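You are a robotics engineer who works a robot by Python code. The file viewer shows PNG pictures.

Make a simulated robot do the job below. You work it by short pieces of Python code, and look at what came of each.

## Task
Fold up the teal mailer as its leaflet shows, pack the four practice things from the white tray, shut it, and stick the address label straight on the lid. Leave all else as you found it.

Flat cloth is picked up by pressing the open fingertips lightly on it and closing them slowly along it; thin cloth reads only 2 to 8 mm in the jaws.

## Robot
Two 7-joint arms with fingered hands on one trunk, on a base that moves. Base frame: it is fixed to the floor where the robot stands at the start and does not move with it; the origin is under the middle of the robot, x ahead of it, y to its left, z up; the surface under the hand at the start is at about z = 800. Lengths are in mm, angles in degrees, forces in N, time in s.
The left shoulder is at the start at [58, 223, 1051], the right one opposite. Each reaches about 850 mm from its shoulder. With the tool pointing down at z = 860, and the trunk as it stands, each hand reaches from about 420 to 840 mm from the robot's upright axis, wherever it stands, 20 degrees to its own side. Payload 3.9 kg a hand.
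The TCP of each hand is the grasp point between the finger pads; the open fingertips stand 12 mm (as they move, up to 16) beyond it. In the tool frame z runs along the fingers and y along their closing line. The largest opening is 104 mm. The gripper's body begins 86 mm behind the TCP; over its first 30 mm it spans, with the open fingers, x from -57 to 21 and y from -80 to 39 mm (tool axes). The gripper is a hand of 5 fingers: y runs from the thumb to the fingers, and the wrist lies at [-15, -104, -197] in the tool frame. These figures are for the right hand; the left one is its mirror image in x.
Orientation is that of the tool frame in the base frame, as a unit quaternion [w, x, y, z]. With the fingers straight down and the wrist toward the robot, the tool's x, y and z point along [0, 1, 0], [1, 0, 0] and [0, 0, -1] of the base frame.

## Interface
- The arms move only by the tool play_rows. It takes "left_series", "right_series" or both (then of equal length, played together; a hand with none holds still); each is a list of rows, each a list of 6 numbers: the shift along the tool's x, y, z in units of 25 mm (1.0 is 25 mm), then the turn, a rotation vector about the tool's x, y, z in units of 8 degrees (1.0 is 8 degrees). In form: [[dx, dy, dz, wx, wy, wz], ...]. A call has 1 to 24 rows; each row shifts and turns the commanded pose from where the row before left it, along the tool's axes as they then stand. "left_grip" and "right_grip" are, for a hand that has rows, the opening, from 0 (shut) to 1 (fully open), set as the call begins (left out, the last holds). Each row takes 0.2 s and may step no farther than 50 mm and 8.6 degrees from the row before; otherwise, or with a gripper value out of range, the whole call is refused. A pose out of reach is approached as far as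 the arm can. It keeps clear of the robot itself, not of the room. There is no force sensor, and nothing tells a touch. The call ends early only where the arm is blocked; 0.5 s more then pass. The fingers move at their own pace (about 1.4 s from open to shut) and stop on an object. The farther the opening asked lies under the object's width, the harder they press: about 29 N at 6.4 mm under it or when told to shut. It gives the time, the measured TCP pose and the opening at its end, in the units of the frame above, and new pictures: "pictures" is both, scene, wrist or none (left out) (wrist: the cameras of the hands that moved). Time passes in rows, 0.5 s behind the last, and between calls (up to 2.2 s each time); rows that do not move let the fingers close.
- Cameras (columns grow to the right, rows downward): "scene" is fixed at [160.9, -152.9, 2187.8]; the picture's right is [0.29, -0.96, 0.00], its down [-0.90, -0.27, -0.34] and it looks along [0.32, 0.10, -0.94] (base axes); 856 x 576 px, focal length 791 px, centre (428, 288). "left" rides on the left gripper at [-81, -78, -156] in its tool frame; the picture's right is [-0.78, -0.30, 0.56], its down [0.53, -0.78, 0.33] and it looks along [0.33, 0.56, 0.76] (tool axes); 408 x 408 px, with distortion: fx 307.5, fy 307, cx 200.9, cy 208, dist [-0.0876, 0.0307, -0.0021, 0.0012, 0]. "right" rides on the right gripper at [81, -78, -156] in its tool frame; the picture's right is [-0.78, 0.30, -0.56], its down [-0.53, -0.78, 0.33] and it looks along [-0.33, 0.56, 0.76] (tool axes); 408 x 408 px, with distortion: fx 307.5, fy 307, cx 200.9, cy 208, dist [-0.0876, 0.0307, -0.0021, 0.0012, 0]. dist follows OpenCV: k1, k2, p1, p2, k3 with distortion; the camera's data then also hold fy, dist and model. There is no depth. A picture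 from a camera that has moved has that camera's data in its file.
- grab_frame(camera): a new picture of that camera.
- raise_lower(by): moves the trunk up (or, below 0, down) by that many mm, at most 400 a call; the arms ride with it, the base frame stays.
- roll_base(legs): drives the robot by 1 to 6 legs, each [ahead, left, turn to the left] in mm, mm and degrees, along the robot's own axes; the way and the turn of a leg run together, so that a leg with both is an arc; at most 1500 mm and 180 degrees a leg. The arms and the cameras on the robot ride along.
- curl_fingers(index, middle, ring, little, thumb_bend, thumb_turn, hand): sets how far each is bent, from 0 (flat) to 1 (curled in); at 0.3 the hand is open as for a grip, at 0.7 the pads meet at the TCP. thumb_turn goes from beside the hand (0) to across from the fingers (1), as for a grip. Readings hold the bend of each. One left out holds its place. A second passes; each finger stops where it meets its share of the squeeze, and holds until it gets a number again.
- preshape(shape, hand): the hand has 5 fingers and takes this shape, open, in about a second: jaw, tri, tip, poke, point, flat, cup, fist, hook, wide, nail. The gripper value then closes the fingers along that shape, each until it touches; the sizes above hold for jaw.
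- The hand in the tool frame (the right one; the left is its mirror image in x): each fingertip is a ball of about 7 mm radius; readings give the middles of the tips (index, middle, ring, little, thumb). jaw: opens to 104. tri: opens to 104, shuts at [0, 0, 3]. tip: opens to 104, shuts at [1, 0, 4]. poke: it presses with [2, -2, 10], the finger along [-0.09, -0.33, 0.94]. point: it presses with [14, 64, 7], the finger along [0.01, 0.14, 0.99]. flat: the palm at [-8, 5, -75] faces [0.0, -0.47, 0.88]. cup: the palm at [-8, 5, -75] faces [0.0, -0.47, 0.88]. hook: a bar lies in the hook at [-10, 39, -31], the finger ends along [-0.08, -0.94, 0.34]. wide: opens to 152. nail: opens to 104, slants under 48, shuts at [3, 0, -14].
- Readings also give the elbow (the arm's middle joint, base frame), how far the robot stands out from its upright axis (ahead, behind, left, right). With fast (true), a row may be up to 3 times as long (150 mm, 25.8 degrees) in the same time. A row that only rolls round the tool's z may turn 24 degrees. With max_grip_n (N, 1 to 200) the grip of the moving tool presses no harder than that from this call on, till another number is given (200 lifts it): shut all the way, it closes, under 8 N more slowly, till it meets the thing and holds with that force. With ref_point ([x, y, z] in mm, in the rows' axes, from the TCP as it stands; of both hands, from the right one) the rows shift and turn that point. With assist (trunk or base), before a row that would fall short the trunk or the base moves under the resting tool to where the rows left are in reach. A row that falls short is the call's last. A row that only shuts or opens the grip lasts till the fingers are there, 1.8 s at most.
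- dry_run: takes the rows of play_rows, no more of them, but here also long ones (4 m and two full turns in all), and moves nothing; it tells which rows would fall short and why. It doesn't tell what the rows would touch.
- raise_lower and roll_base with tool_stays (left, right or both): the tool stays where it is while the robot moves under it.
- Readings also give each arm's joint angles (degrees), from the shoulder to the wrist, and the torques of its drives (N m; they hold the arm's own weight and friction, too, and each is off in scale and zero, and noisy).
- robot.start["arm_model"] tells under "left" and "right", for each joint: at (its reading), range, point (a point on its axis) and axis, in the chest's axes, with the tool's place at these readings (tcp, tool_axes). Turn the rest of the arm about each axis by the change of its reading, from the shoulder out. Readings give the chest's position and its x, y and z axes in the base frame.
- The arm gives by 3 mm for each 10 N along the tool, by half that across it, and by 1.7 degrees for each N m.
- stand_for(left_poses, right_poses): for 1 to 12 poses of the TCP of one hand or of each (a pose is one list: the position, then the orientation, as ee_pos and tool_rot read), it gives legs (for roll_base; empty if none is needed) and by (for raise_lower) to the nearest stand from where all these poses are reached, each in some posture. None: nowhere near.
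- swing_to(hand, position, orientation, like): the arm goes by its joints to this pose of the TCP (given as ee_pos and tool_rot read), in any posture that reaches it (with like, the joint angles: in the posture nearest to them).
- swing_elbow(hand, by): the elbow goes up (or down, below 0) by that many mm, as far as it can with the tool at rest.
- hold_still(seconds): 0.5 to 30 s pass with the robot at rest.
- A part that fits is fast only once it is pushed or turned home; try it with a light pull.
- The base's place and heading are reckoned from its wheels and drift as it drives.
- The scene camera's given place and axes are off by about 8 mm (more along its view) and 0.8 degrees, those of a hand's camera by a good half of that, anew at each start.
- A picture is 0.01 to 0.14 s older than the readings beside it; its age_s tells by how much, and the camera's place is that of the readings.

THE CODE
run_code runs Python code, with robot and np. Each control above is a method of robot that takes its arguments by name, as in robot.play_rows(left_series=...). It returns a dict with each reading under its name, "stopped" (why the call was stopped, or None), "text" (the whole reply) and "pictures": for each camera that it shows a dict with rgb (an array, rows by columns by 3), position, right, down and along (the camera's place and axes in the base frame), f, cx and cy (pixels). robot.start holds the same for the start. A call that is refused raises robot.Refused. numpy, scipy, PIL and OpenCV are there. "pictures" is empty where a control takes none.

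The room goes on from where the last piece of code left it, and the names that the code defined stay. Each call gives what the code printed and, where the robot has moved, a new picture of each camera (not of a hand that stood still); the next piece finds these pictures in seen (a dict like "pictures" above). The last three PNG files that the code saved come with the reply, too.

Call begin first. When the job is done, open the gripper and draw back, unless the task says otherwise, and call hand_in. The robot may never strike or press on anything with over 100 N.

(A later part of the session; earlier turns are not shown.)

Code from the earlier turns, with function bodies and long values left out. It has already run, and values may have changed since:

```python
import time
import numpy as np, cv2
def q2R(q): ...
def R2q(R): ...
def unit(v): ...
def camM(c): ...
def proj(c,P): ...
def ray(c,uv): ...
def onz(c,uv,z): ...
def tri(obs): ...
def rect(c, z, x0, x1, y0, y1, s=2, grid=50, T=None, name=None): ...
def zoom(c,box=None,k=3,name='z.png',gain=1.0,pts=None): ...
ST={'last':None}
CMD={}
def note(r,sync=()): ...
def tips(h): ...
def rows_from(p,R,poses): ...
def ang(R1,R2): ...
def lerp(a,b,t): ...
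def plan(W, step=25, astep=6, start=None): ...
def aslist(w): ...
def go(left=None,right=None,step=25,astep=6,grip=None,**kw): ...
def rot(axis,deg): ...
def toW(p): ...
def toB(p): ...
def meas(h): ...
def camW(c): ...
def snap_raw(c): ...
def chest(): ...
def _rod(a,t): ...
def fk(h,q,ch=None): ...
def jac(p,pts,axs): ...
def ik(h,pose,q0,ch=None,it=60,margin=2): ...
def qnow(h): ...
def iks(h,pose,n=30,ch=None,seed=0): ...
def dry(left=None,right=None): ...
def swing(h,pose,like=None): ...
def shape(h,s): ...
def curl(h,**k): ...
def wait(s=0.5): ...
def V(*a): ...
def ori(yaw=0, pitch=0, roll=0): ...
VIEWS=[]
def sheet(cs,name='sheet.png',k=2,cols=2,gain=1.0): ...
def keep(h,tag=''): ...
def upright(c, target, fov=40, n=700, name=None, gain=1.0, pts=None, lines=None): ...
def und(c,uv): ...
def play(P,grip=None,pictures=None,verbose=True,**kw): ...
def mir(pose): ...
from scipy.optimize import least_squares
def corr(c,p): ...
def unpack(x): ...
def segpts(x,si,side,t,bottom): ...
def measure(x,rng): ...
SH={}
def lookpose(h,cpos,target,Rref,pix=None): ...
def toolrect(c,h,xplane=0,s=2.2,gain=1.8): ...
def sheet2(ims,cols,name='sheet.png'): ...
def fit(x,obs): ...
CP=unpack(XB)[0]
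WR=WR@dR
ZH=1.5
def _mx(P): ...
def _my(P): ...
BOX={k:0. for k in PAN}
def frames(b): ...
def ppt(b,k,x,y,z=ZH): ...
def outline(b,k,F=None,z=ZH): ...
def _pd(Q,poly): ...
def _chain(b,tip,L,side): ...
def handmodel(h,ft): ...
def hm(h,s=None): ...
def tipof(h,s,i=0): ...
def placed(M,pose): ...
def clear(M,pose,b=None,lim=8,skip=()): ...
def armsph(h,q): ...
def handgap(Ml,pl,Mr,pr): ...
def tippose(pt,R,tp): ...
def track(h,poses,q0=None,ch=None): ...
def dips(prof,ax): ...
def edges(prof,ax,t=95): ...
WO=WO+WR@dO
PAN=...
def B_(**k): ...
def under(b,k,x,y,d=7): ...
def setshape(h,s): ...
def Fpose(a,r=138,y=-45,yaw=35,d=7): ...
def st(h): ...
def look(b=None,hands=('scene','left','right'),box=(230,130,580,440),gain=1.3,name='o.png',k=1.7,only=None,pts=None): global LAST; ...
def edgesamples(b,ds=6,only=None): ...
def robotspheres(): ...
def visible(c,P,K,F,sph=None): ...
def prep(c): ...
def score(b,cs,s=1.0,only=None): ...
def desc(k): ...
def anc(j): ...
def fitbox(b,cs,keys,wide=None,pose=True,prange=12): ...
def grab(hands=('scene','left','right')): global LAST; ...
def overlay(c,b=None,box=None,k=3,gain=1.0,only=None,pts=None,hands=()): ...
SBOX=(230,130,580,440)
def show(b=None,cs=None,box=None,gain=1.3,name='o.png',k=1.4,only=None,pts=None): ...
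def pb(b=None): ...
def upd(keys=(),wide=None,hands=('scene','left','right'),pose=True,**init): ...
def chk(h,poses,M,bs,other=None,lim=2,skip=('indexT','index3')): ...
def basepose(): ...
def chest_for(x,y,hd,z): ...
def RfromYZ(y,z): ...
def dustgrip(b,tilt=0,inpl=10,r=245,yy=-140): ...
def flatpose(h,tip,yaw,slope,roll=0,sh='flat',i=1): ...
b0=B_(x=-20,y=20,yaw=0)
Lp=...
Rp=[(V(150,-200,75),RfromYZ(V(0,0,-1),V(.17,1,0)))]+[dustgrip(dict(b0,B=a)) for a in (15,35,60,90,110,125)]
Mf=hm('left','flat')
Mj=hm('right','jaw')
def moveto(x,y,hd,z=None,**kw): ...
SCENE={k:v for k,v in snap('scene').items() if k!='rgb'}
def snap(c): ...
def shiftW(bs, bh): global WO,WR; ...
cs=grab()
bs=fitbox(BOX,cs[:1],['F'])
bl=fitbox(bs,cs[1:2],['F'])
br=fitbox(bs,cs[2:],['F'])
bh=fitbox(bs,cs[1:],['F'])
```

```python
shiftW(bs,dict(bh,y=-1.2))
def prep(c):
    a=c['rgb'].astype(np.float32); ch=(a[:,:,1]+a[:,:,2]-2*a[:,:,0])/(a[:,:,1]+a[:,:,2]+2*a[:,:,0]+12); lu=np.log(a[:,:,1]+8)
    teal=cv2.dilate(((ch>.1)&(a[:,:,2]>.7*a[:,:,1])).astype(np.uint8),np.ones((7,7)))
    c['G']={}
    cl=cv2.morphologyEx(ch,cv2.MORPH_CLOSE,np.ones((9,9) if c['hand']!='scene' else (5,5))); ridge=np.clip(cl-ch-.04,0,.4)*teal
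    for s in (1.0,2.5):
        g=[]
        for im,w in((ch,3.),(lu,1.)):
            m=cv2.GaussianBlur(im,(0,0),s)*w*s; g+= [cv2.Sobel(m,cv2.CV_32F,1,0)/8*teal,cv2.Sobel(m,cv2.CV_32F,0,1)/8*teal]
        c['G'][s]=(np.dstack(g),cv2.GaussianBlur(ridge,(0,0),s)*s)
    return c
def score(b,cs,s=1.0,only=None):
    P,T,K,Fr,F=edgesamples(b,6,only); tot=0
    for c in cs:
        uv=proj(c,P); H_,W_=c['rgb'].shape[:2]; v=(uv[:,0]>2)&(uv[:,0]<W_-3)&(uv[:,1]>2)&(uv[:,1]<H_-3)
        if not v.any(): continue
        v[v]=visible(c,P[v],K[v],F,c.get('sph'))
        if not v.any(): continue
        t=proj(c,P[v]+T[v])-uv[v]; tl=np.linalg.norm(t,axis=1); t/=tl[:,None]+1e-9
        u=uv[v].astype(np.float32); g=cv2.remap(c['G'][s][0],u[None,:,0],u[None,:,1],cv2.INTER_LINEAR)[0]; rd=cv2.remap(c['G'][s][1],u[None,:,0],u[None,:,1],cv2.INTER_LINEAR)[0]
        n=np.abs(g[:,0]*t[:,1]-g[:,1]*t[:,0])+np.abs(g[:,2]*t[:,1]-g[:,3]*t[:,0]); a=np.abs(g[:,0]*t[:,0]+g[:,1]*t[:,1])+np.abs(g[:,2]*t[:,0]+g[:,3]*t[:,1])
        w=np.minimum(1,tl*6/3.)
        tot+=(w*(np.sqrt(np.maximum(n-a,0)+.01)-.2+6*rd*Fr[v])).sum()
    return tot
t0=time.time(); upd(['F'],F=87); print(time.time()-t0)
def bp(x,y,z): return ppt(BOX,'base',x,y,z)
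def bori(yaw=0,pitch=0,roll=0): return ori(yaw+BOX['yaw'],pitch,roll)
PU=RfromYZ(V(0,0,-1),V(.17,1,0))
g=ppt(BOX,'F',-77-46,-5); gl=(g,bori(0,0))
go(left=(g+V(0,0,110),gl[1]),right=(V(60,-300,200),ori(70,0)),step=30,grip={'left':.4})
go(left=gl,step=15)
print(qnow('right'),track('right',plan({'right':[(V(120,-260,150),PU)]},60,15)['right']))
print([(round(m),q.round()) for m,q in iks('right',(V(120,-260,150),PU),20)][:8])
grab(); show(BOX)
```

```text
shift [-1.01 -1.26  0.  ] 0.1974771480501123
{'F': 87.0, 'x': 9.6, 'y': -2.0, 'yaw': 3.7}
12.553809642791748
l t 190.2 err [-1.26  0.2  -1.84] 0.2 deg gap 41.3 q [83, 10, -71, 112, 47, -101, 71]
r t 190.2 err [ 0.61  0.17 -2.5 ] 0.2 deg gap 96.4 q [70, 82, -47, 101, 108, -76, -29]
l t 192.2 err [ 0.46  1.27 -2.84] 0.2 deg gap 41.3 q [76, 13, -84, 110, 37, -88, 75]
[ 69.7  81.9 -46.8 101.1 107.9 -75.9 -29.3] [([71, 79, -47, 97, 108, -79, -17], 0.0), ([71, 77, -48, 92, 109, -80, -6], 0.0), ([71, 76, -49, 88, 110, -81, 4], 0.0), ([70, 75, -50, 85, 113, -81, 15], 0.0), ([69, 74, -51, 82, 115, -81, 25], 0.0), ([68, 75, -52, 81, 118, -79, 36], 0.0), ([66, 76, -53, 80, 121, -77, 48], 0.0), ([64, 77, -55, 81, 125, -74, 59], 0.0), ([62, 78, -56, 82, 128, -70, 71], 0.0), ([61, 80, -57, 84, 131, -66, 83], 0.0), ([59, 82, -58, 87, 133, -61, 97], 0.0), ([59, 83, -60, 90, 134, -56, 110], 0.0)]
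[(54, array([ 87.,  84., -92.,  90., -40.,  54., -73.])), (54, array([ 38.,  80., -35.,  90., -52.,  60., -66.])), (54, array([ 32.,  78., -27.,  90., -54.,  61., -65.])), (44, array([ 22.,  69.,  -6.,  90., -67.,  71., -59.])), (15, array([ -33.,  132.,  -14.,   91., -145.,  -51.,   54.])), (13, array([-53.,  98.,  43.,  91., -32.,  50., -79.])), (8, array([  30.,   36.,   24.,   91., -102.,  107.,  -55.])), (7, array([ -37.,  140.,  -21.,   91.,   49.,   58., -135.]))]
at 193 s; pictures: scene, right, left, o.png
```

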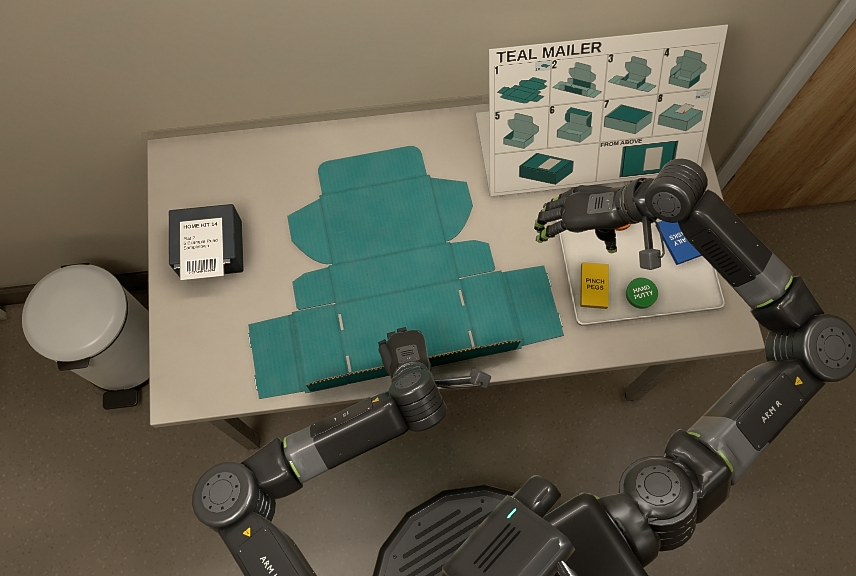

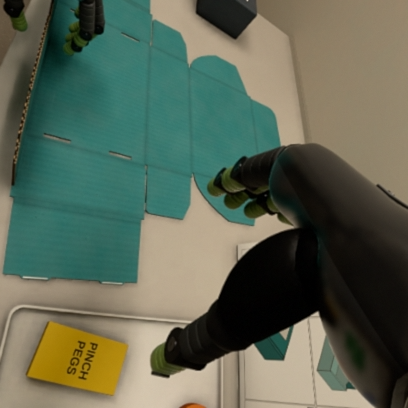

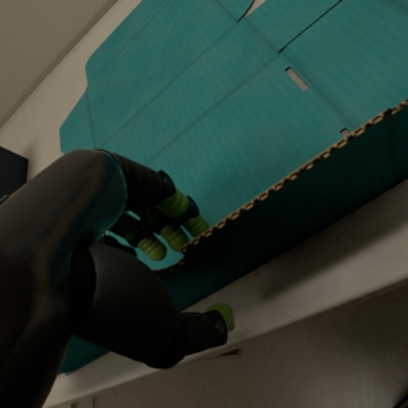

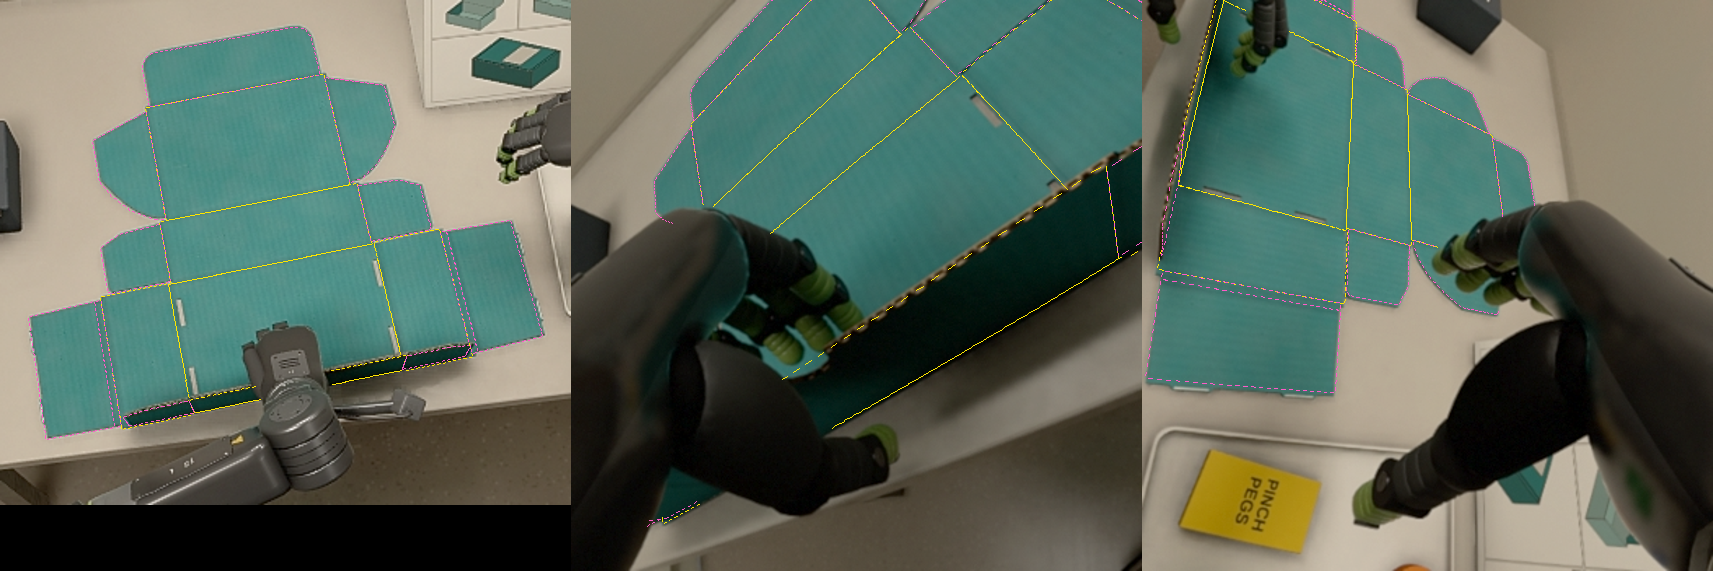

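```python
def fix(*hs):
    W={}
    for h in hs: W[h]=CMD[h]; CMD[h]=meas(h)
    return go(**W,verbose=False)
def grip(h,g,n=4,**kw): return go(**{h:[CMD[h]]*n},grip={h:g},**kw)
fix('left','right')
grip('left',0,max_grip_n=20); print(ST['last']['left_fingertips'])
b0=B_(x=-20,y=20,yaw=0)
pp=plan({'right':[(V(90,-270,170),PU)]},60,15)['right']
print([clear(Mj,p,BOX,lim=25) for p in pp])
Rp=pp+[(V(150,-200,75),PU)]+[dustgrip(dict(b0,B=a)) for a in (15,35,60,90,110,125)]
print(track('right',Rp)[-8:])
print(onz(LAST['right'],(238,243),0),onz(LAST['scene'],(489,196),0),onz(LAST['scene'],(700,173),0))
```

```text
l t 199.0 err [-2.17 -1.03  1.46] 0.3 deg gap 0.1 q [76, 12, -84, 111, 37, -89, 75]
[[-8.3, 2.4, 4.4], [11.1, 2.7, 3.0], [28.7, 2.3, 0.7], [42.3, 1.1, -12.5], [-1.2, -9.5, 2.4]]
[{}, {}, {}, {}, {}, {}, {}, {}, {}, {}, {}, {}]
[([58, 90, -60, 98, 137, -55, 111], 0.0), ([56, 69, -62, 82, 128, -50, 110], 0.0), ([58, 52, -61, 67, 119, -41, 99], 0.0), ([54, 60, -59, 85, 113, -23, 95], 0.3), ([48, 68, -60, 102, 103, 0, 88], 0.2), ([37, 73, -61, 114, 88, 28, 74], 0.0), ([31, 71, -64, 115, 72, 44, 64], 0.3), ([28, 68, -66, 111, 60, 55, 57], 0.1)]
[ 260.49 -201.17    0.  ] [ 257.46 -204.4     0.  ] [ 246.94 -629.16    0.  ]
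at 199 s; pictures: scene, right, left
```

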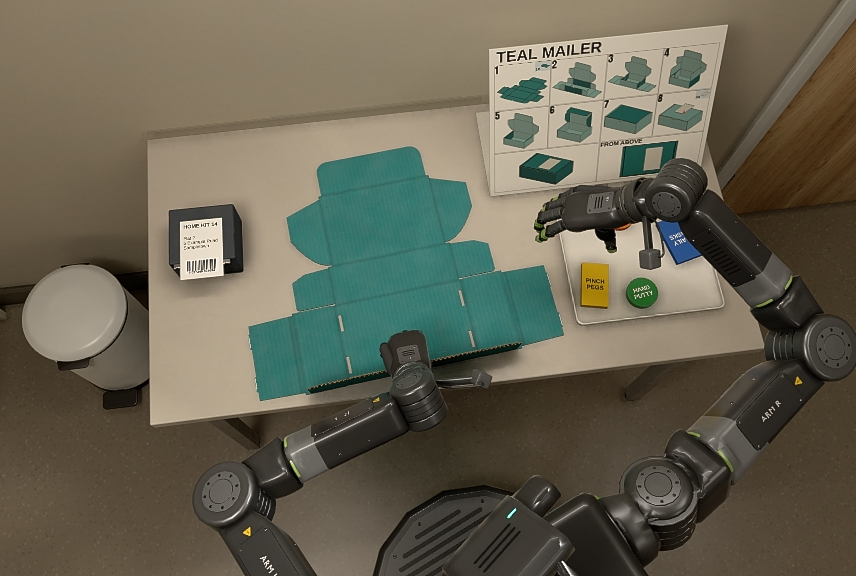

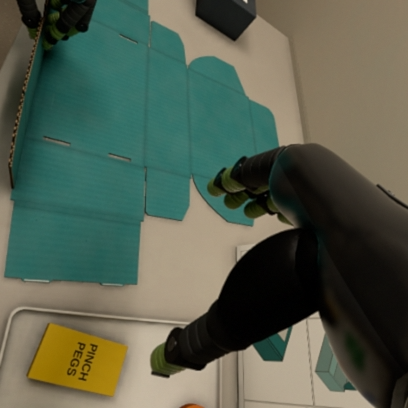

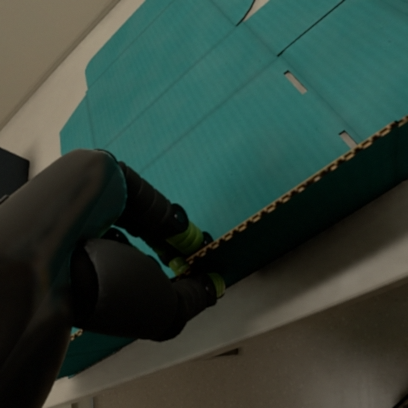

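```python
print(tri([(LAST['scene'],(489,48)),(corr(VIEWS[18],CP['right']),(365,75))]))
go(right=(V(90,-300,170),PU),step=25)
go(left=[(V(-78,8,75),ori(1,-3)),(V(-76,15,150),ori(0,-12)),(V(-66,15,245),ori(0,-24))],step=14,astep=3)
grab(); show(None)
```

```text
(array([ 407.94, -209.74,  266.04]), [0.05539426715063339, 0.08844496300838597])
r t 207.8 err [0.66 0.58 2.  ] 0.5 deg gap 96.4 q [55, 92, -59, 94, 142, -57, 104]
l t 211.5 err [-0.64 -1.7   0.  ] 0.3 deg gap 0.1 q [105, 8, -76, 86, 88, -98, 55]
at 212 s; pictures: scene, right, left, o.png
```

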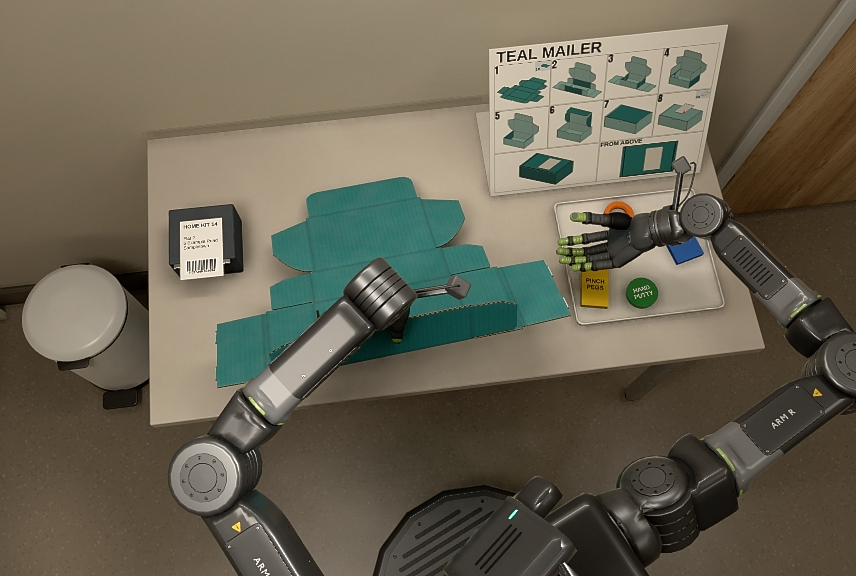

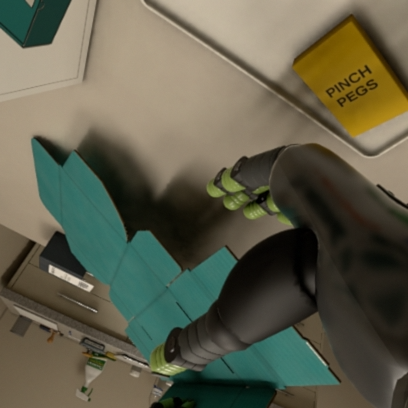

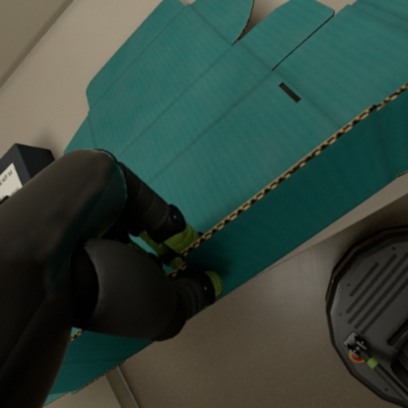

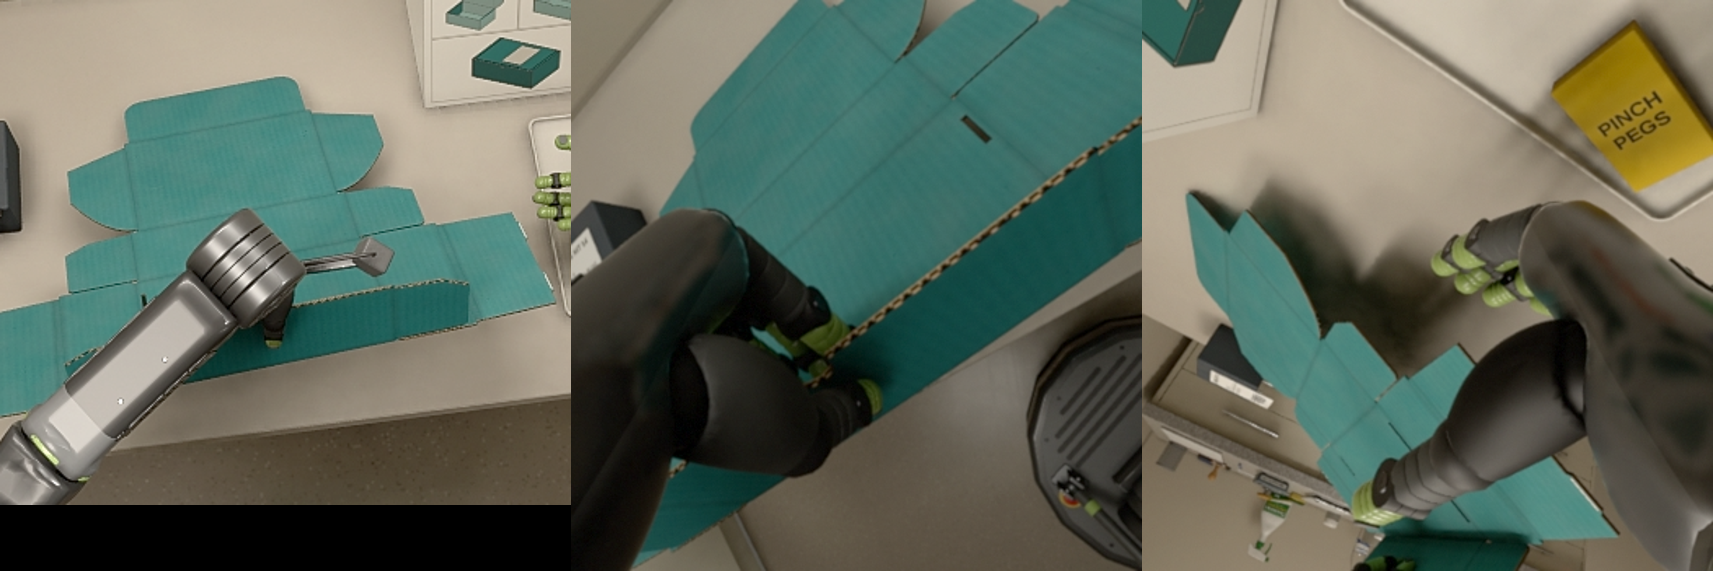

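```python
def frames(b):
    F={'base':(V(b['x'],b['y'],b.get('z',0)),_rod(V(0,0,1),np.radians(b['yaw']))@_rod(V(0,1,0),np.radians(b.get('tilt',0)))@_rod(V(1,0,0),np.radians(b.get('roll',0))))}
    for k,(par,pt,ax,poly) in PAN.items():
        if par is None: continue
        t,R=F[par]; Q=_rod(V(ax[0],ax[1],0),np.radians(b[k])); p=V(pt[0],pt[1],ZH)
        F[k]=(t+R@(p-Q@p),R@Q)
    return F
def fitpts(b,keys,obs,prior=0.02):
    # obs: (cam,(u,v),panel,(x,y))
    p0=np.array([b.get(k,0.) for k in keys],float)
    def res(p):
        bb=dict(b,**dict(zip(keys,p))); F=frames(bb)
        return np.r_[np.concatenate([proj(LAST[c] if isinstance(c,str) else c,F[k][0]+F[k][1]@V(q[0],q[1],ZH))[0]-uv for c,uv,k,q in obs]),(p-p0)*prior]
    r=least_squares(res,p0,loss='soft_l1'); print('res',np.abs(r.fun[:2*len(obs)]).round(1))
    return dict(b,**dict(zip(keys,r.x)))
def so(u,v,k=1.4,box=None):
    box=box or SBOX; s=408*k/max(box[2]-box[0],box[3]-box[1]); return (box[0]+u/s-.5,box[1]+v/s-.5)
def ho(u,v,i,k=1.4): return ((u-i*int(408*k))/k-.5,v/k-.5)
obs=[('scene',so(373,115),'DR',(274,-178.5)),('scene',so(383,147),'DR',(220,-178.5)),('scene',so(69,174),'DL',(274,178.5)),('scene',so(74,206),'DL',(220,178.5)),
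('scene',so(512,213),'IR',(72,-282.5)),('scene',(569,316),'IR',(-72,-282.5)),('scene',(217,324),'IL',(72,282.5)),('scene',(216,388),'IL',(-72,282.5)),
('right',ho(1617,536,2),'IR',(-72,-282.5)),('right',ho(1459,344,2),'IR',(72,-282.5)),('right',ho(1247,210,2),'DR',(274,-178.5)),('left',ho(955,97,1),'base',(78,-118)),('left',ho(903,57,1),'B',(155,-112))]
bt=fitpts(B_(x=-17,y=20,z=168,tilt=27,yaw=0,roll=0,B=4,lid=3),['x','y','z','yaw','tilt','roll','B','lid'],obs); pb(bt); show(bt)
for q in ((274,-178.5),(220,-178.5),(197,-166),(235,-130)): print(ppt(bt,'DR',*q))
```

```text
res [0.7 0.7 1.1 0.8 0.8 0.5 0.4 0.7 0.2 0.  0.9 0.  1.  0.  1.8 0.3 1.5 0.6 1.6 0.5 0.2 0.  1.6 2.2 1.9 4.7]
{'F': 87.0, 'B': 0.8, 'lid': 3.2, 'x': -20.1, 'y': 21.5, 'yaw': 4.1, 'z': 162.5, 'tilt': 28.3, 'roll': 0.8}
[ 237.05 -139.07   40.19]
[ 187.97 -142.55   62.42]
[ 166.24 -131.56   72.03]
[198.43 -93.19  56.82]
at 212 s; pictures: o.png
```

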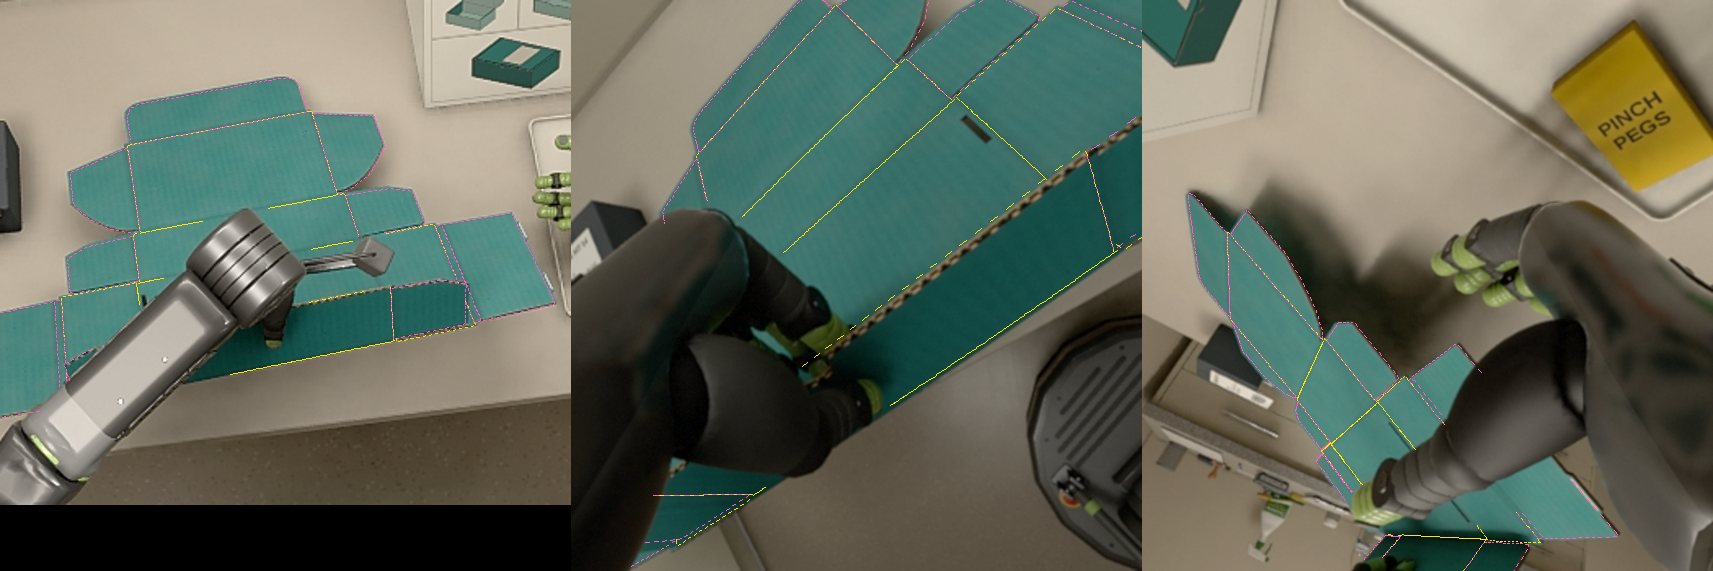

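```python
import re
src=open('lib4.py').read(); i=src.index('def clear('); j=src.index('def armsph')
exec(src[i:j].replace('np.radians(25)','np.radians(30)').replace('V(265,0,0)','V(252,0,0)'))
path=[(V(150,-260,110),PU),(V(185,-195,82),PU),(V(200,-95,82),PU)]
for p in plan({'right':path},30)['right']: print(p[0],clear(Mj,p,bt,lim=10))
go(right=path[:2],step=20); fix('right'); go(right=path[2],step=15)
grab(); show(bt)
```

```text
[ 105. -290.  155.] {}
[ 120. -280.  140.] {}
[ 135. -270.  125.] {}
[ 150. -260.  110.] {}
[ 161.67 -238.33  100.67] {}
[ 173.33 -216.67   91.33] {}
[ 185. -195.   82.] {'table:middle2': 9.0, 'table:middle3': 9.0}
[ 188.75 -170.     82.  ] {'table:middle2': 9.0, 'table:middle3': 9.0}
[ 192.5 -145.    82. ] {'table:middle2': 9.0, 'table:middle3': 9.0}
[ 196.25 -120.     82.  ] {'table:middle2': 9.0, 'table:middle3': 9.0}
[200. -95.  82.] {'DR:index1': 8.0, 'table:middle2': 9.0, 'table:middle3': 9.0}
r t 216.0 err [-0.85  1.41 -0.5 ] 0.3 deg gap 96.4 q [62, 64, -64, 73, 128, -55, 108]
r t 218.8 err [1.25 1.15 3.1 ] 0.2 deg gap 96.4 q [68, 53, -69, 70, 120, -50, 118]
at 219 s; pictures: scene, right, o.png
```

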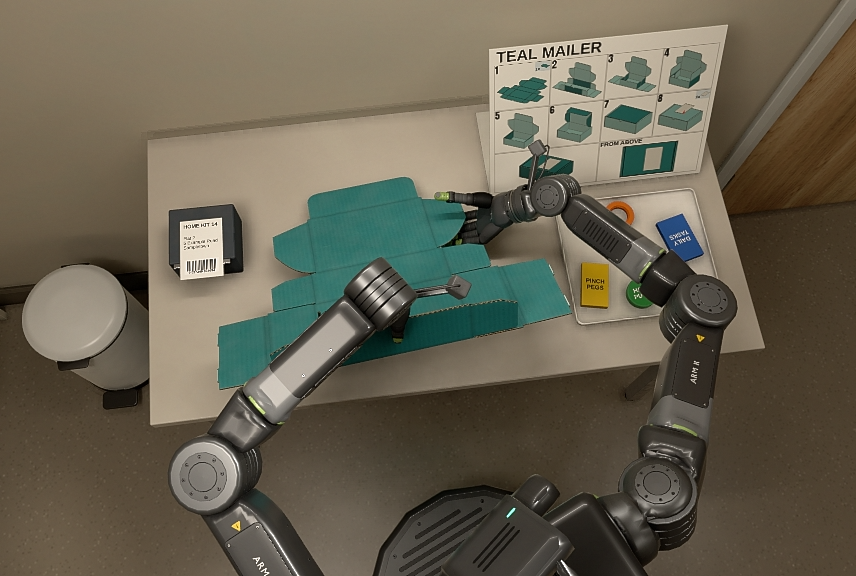

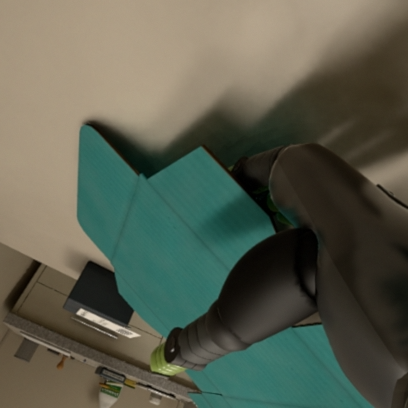

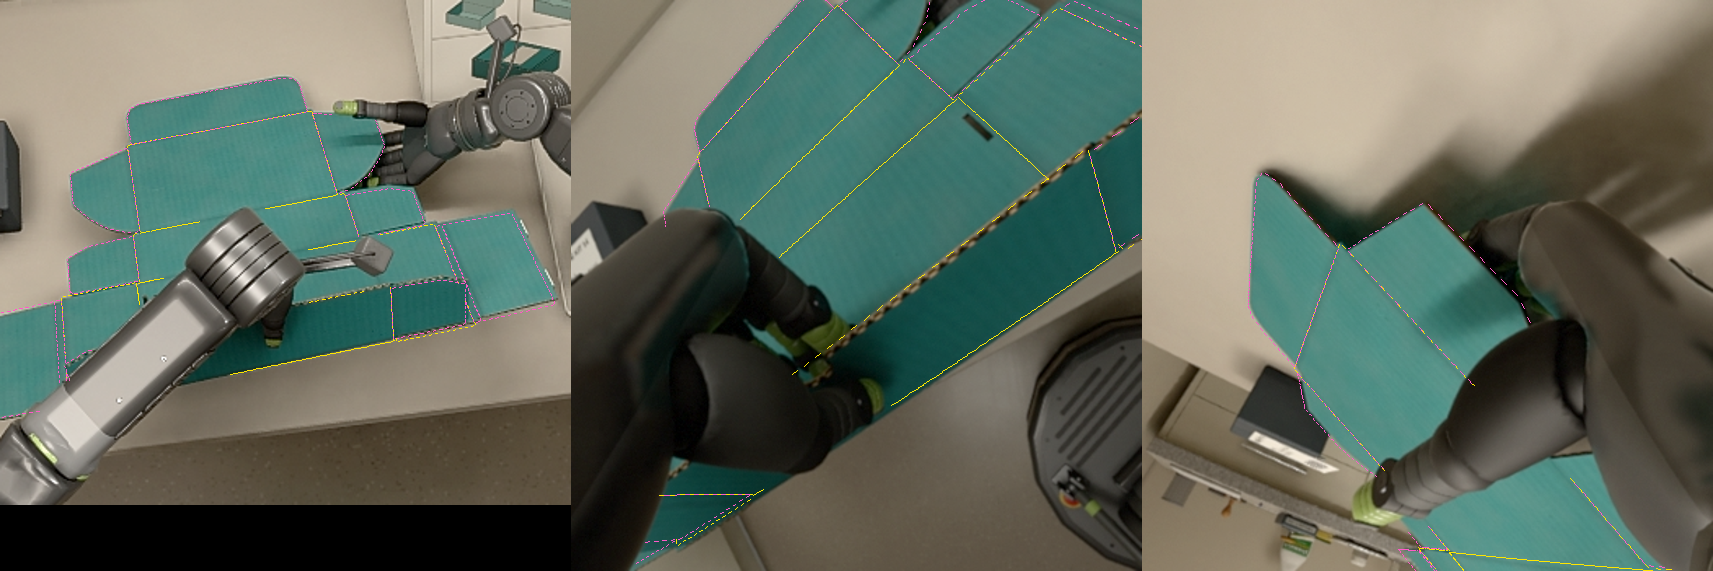

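```python
R0=CMD['right']
go(left=[(V(-88,15,150),ori(-1,-10)),(V(-100,15,85),ori(-2,0)),(V(-103,15,50),ori(-2,5))],right=[(V(202,-95,82),PU),(V(208,-95,81),PU),(V(212,-95,80),PU)],step=10,astep=3)
grab(); 
bt=B_(x=-20,y=21,z=11,tilt=-8,yaw=3,roll=0); show(bt)
```

```text
l t 225.7 err [ 0.05 -2.25  2.9 ] 0.2 deg gap 0.1 q [85, 22, -96, 123, 35, -80, 83]
r t 225.7 err [ 1.84 -1.92  2.  ] 0.3 deg gap 96.2 q [69, 51, -68, 65, 121, -52, 115]
at 226 s; pictures: scene, right, left, o.png
```

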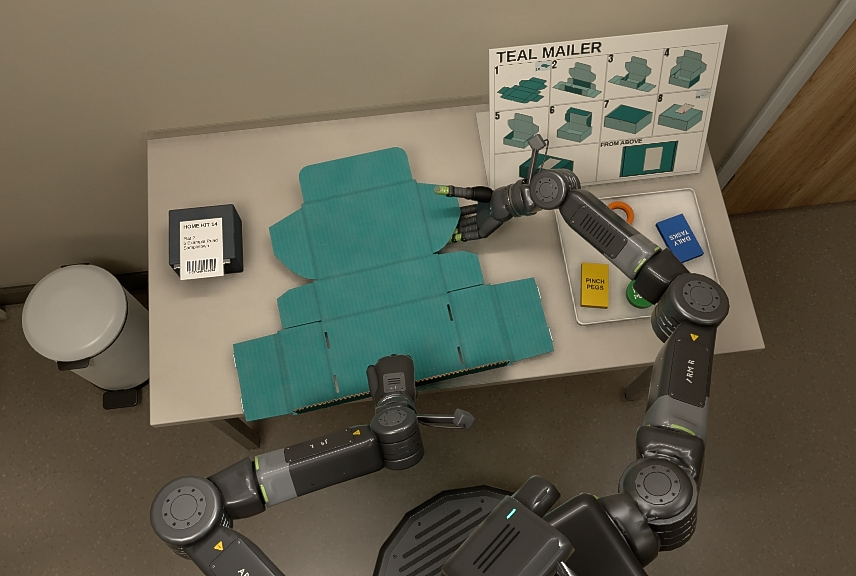

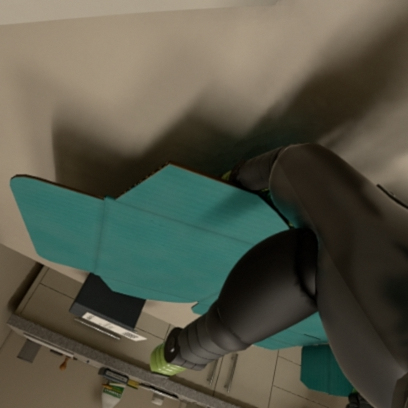

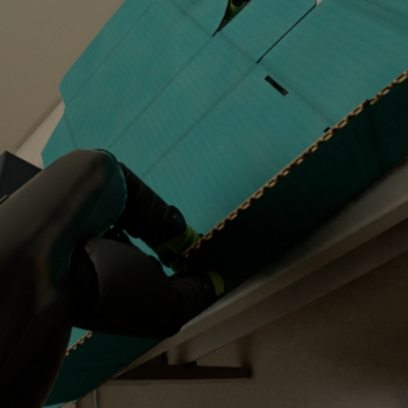

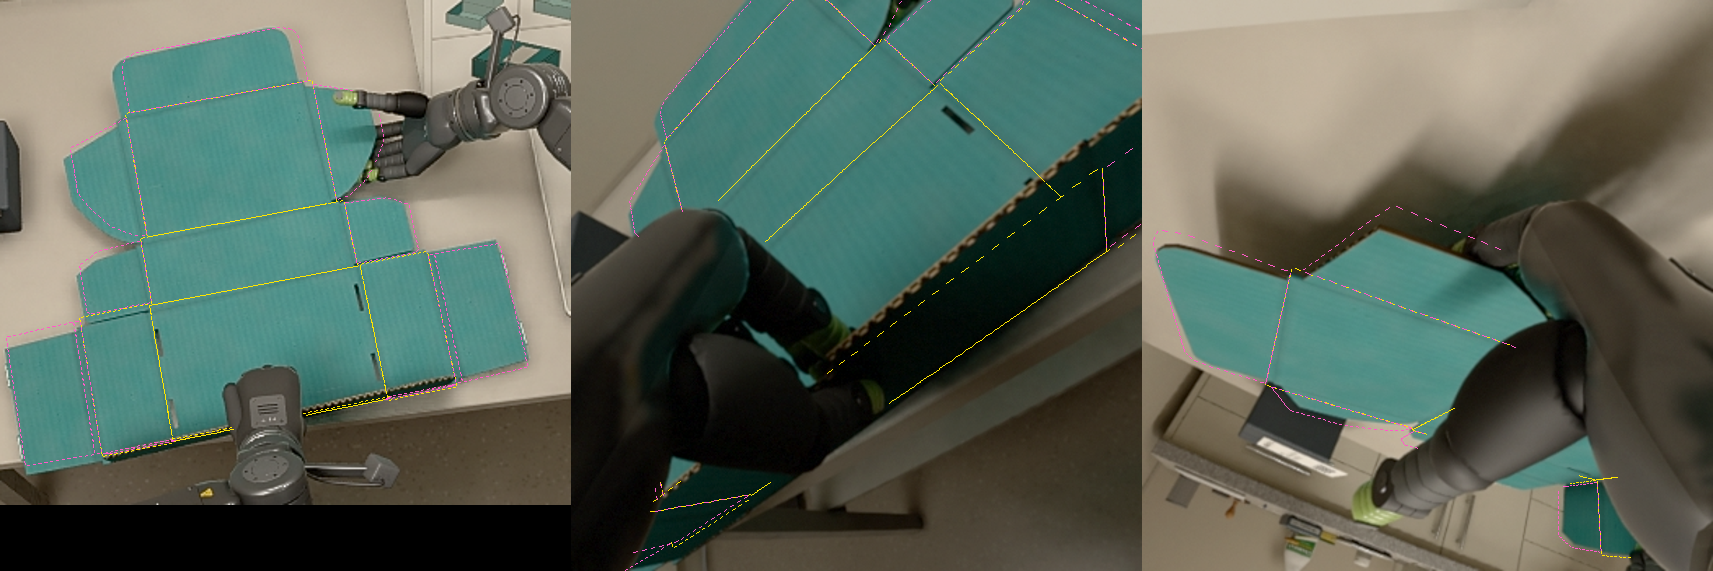

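```python
PU2=rot([0,1,0],-8)@PU
grip('right',.65,n=3)
go(right=(V(214,-92,68),PU2),step=6,astep=3)
grip('right',.3,n=3)
go(right=(V(215,-90,56),PU2),step=6)
grip('right',0,n=4,max_grip_n=14); print(ST['last']['right_fingertips'])
def fitall(b,cs,keys,s_list=(2.5,1.0),d=None):
    from scipy.optimize import minimize
    sc=np.array([1 if k in('x','y','z') else (.3 if k in('yaw','roll','tilt') else 1.) for k in keys]); b=dict(b)
    for s in s_list:
        p0=np.array([b.get(k,0.) for k in keys])/sc
        f=lambda p:-score(dict(b,**dict(zip(keys,p*sc))),cs,s)
        r=minimize(f,p0,method='Nelder-Mead',options=dict(initial_simplex=np.vstack([p0,p0+np.eye(len(keys))*(d or (4 if s>1 else 1.5))]),xatol=.2,fatol=.1,maxfev=45*len(keys))); b.update(zip(keys,r.x*sc))
    return b
cs=grab(); bt=fitall(B_(x=-22,y=23,z=11,tilt=-8,yaw=4,roll=0,F=92),cs,['x','y','z','yaw','tilt','roll','F','B','DR']); pb(bt); show(bt)
t,R=frames(bt)['DR']; print((meas('right')[0]-t)@R)
```

```text
r t 230.0 err [ 1.57 -1.57  2.1 ] 0.1 deg gap 66.4 q [69, 51, -68, 66, 121, -52, 115]
r t 231.0 err [ 0.26 -1.69  3.4 ] 0.3 deg gap 66.4 q [65, 51, -67, 68, 119, -44, 110]
r t 233.2 err [ 0.27 -1.91  3.3 ] 0.3 deg gap 31.9 q [65, 51, -67, 68, 119, -44, 110]
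r t 234.1 err [ 0.41 -1.02  2.7 ] 0.4 deg gap 31.8 q [64, 50, -66, 66, 120, -44, 108]
r t 236.4 err [ 0.69 -1.37  2.6 ] 0.3 deg gap 5.0 q [64, 50, -66, 66, 120, -44, 108]
[[5.5, 8.3, 4.2], [-10.0, 14.5, 2.6], [-28.1, 13.9, -0.8], [-43.2, 9.6, -11.6], [-0.6, -3.6, 2.1]]
{'F': 87.0, 'B': 2.1, 'DR': 1.2, 'x': -19.3, 'y': 26.5, 'yaw': 6.1, 'z': 14.1, 'tilt': -7.3, 'roll': -1.4}
[ 225.25 -142.82    6.25]
at 236 s; pictures: scene, right, o.png
```

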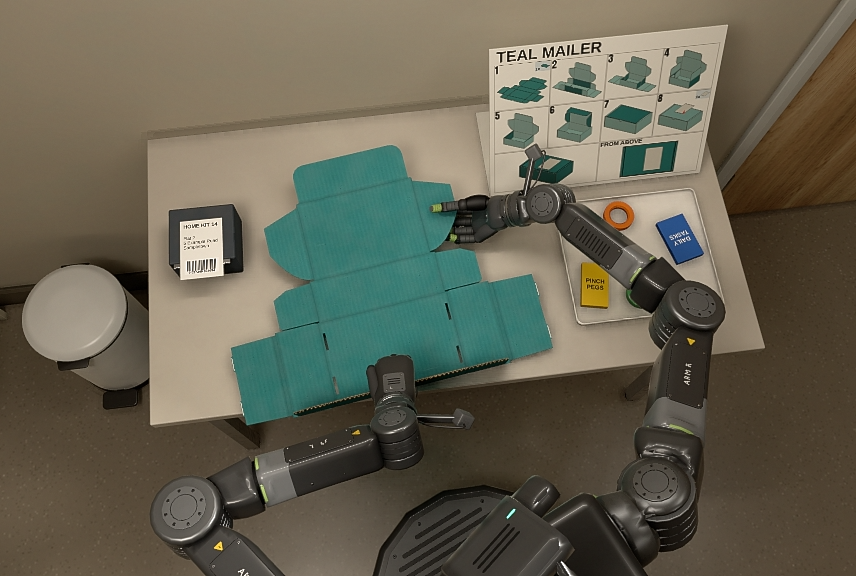

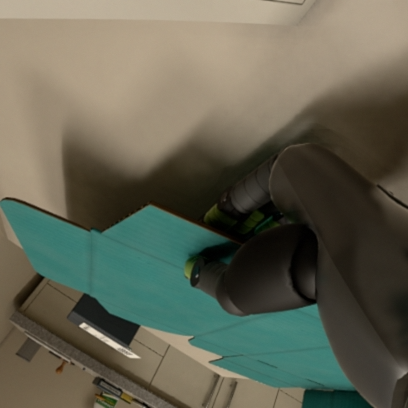

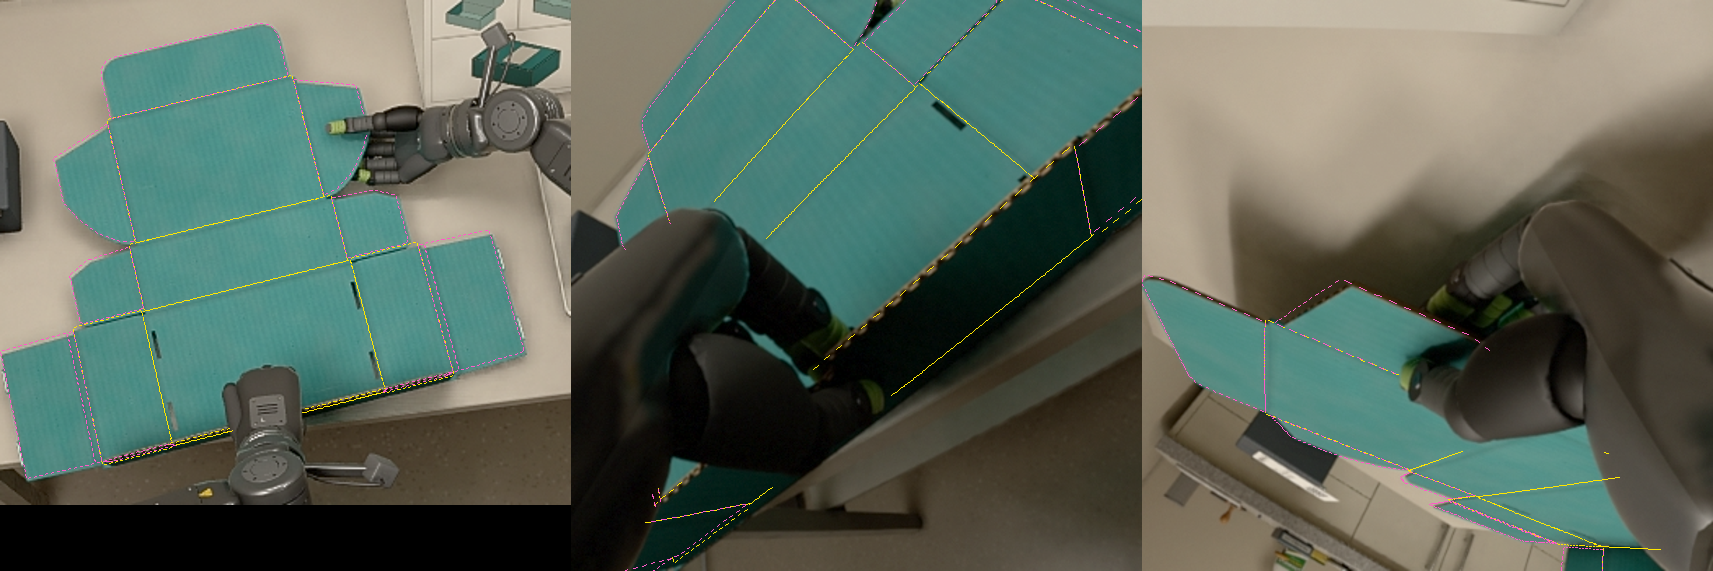

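```python
def rigid(p,Q,c,t=V(0,0,0)): return (c+Q@(p[0]-c)+t,Q@p[1])
c0=CMD['left'][0].copy(); Q=rot([0,0,1],-6)
go(left=rigid(CMD['left'],rot([0,0,1],-3),c0,V(3,0,-1)),right=rigid(CMD['right'],Q,c0,V(3,0,0)),step=6,astep=1.5)
grip('left',.45,n=4)
go(left=(CMD['left'][0]+V(0,0,60),CMD['left'][1]),step=15)
go(left=(V(-70,90,190),ori(-30,-5)),step=25)
r=setshape('left','flat'); print(r['left_fingertips'])
cs=grab(); bt=fitall(dict(bt,x=-16,y=18,yaw=0.5),cs,['x','y','z','yaw','tilt','roll','F','B','DR']); pb(bt); show(bt)
t,R=frames(bt)['DR']; print((meas('right')[0]-t)@R)
```

```text
l t 238.1 err [ 0.63 -0.52  1.8 ] 0.5 deg gap 0.1 q [85, 23, -96, 122, 36, -76, 80]
r t 238.1 err [ 1.29 -0.68  4.3 ] 0.4 deg gap 4.9 q [61, 57, -67, 76, 117, -37, 116]
l t 240.3 err [ 1.31 -0.95  1.5 ] 0.3 deg gap 46.9 q [85, 23, -96, 122, 36, -76, 80]
l t 241.8 err [-1.49 -1.73  2.6 ] 0.3 deg gap 47.0 q [93, 23, -91, 125, 46, -79, 79]
l t 243.3 err [-0.13 -0.19 -1.1 ] 0.6 deg gap 47.0 q [101, 32, -83, 106, 86, -68, 23]
[[-11.7, 96.1, -25.4], [11.0, 107.8, -19.0], [32.8, 97.1, -23.4], [55.3, 75.6, -35.9], [-42.1, 55.8, -46.7]]
{'F': 86.4, 'B': 3.4, 'DR': 5.9, 'x': -21.1, 'y': 16.3, 'yaw': 0.7, 'z': 11.4, 'tilt': -7.6, 'roll': -0.2}
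[ 231.07 -142.85    5.63]
at 245 s; pictures: scene, right, left, o.png
```

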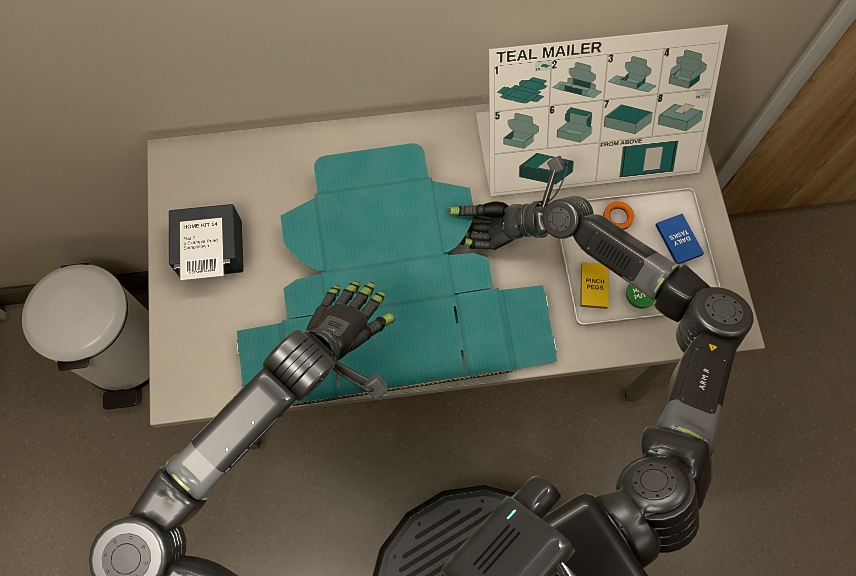

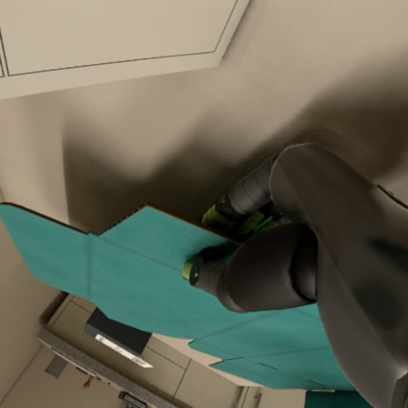

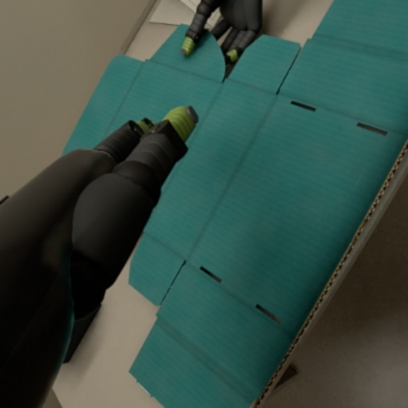

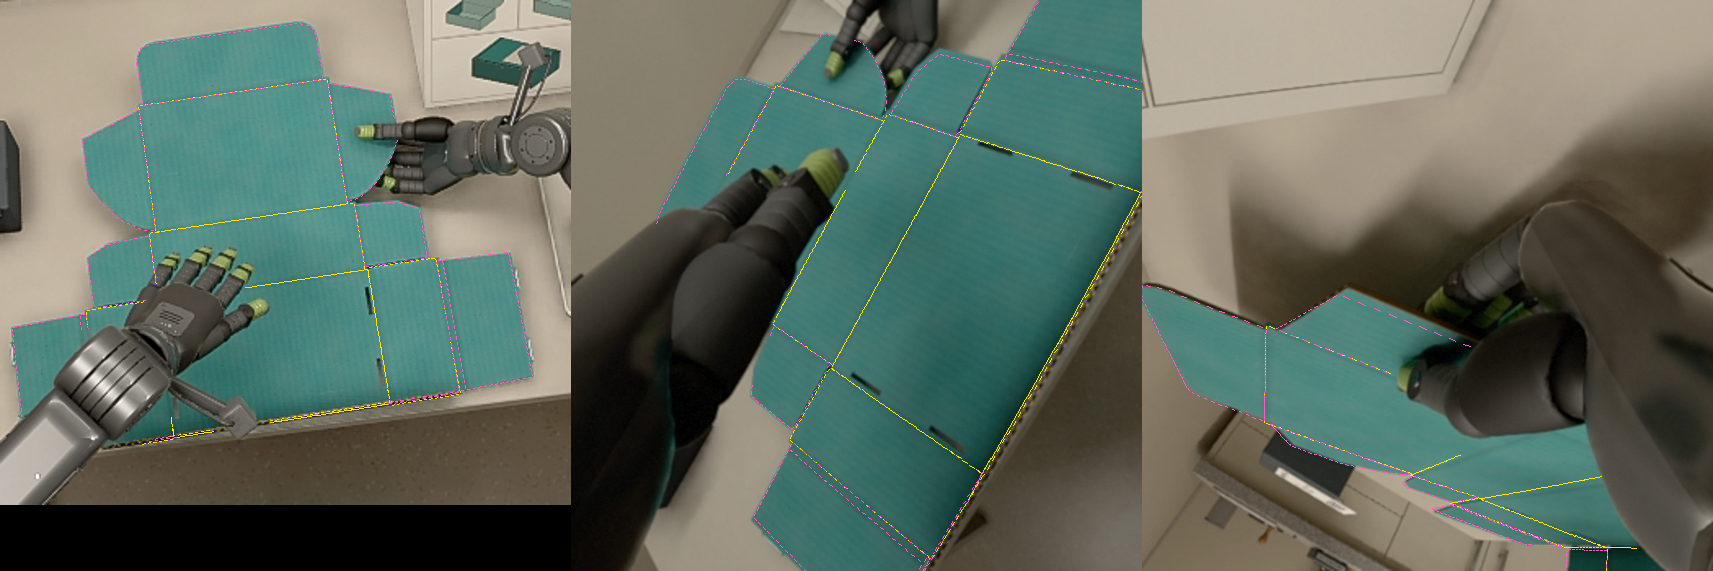

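```python
curl('left',index=.3,middle=.3,ring=.3,little=.3); r=wait(1); ftL=np.array(r['left_fingertips']); print(ftL)
SH['press']=(r['left_bend'],ftL*V(-1,1,1)); Mpr=hm('left')
BOX.update(x=-21,y=16.3,yaw=.7,F=86.5,B=0)
def holdpose(h,x,y,z,yaw,pitch=0,roll=0): return tippose(bp(x,y,z),bori(yaw,pitch,roll),tipof(h,'press',1))
hl=holdpose('left',22,-62,10,-15)
t,R=frames(bt)['lid']; Rrel=R.T@meas('right')[1]
def Bpose(a,lid=None,dr=None):
    k=np.clip(a/30,0,1); b=B_(B=a,lid=14*k if lid is None else lid,DR=8*k if dr is None else dr); F=frames(b)
    return (F['DR'][0]+F['DR'][1]@V(229,-143,4.5),F['lid'][1]@Rrel),b
print(meas('right')[0],[Bpose(a)[0][0] for a in (12,15,18)])
Mr=hm('right')
for a in (15,45,75,100,115,122):
    p,b=Bpose(a); print(a,p[0],clear(Mpr,hl,b,lim=6,skip=('indexT','middleT','ringT','index3','middle3','ring3')),{k:v for k,v in clear(Mr,p,b,lim=15).items() if k[:2]!='DR'},handgap(Mpr,hl,Mr,p))
print(track('left',[hl]),track('right',[Bpose(a)[0] for a in (15,45,75,100,115,122)]))
```

```text
[[ -5.9  59.9   3.2]
 [ 10.9  66.    3.9]
 [ 28.7  59.   -0.1]
 [ 47.7  56.6 -17.2]
 [-38.9  57.3 -47. ]]
[ 206.48 -123.08   60.4 ] [array([ 203.09, -123.75,   44.72]), array([ 199.69, -123.72,   54.34]), array([ 195.62, -123.7 ,   63.68])]
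15 [ 199.69 -123.72   54.34] {} {'table:index1': 13.2, 'table:palm': 1.0, 'table:middle1': -0.6, 'table:middle2': -0.6, 'table:ring1': -4.5, 'table:ring2': -4.5, 'table:ring3': 11.0, 'table:little1': 6.0, 'table:little2': 9.9} (160.4, 'middle2', 'littleT')
45 [ 144.47 -123.95  124.  ] {} {} (136.9, 'thumbT', 'littleT')
75 [  71.61 -124.84  150.96] {} {} (97.3, 'thumbT', 'littleT')
100 [   7.15 -125.63  142.82] {} {'IR:wrist': 8.0, 'table:wrist': -8.8, 'tray:wrist': -5.9} (60.4, 'thumbT', 'littleT')
115 [ -27.71 -126.05  124.91] {'tuck:wrist': 5.3} {'IR:wrist': -6.8, 'table:wrist': -42.4, 'tray:wrist': -3.1} (39.1, 'thumbT', 'littleT')
122 [ -42.11 -126.23  113.58] {'lid:middle1': 3.3, 'lid:palm': 1.3, 'lid:ring1': 3.9, 'lid:little1': 3.8, 'lid:wrist': 1.3, 'tuck:wrist': -30.6} {'IR:wrist': -14.5, 'table:wrist': -50.0, 'tray:wrist': -2.6} (30.6, 'thumbT', 'littleT')
[([84, 12, -99, 106, 42, -65, 69], 0.1)] [([55, 58, -65, 80, 116, -27, 106], 0.1), ([30, 61, -41, 100, 96, -3, 92], 0.3), ([17, 62, -36, 107, 65, 21, 95], 0.1), ([12, 59, -39, 105, 48, 42, 84], 0.2), ([11, 57, -41, 101, 38, 54, 78], 0.1), ([11, 55, -42, 98, 33, 59, 75], 0.0)]
at 248 s; pictures: scene, left
```

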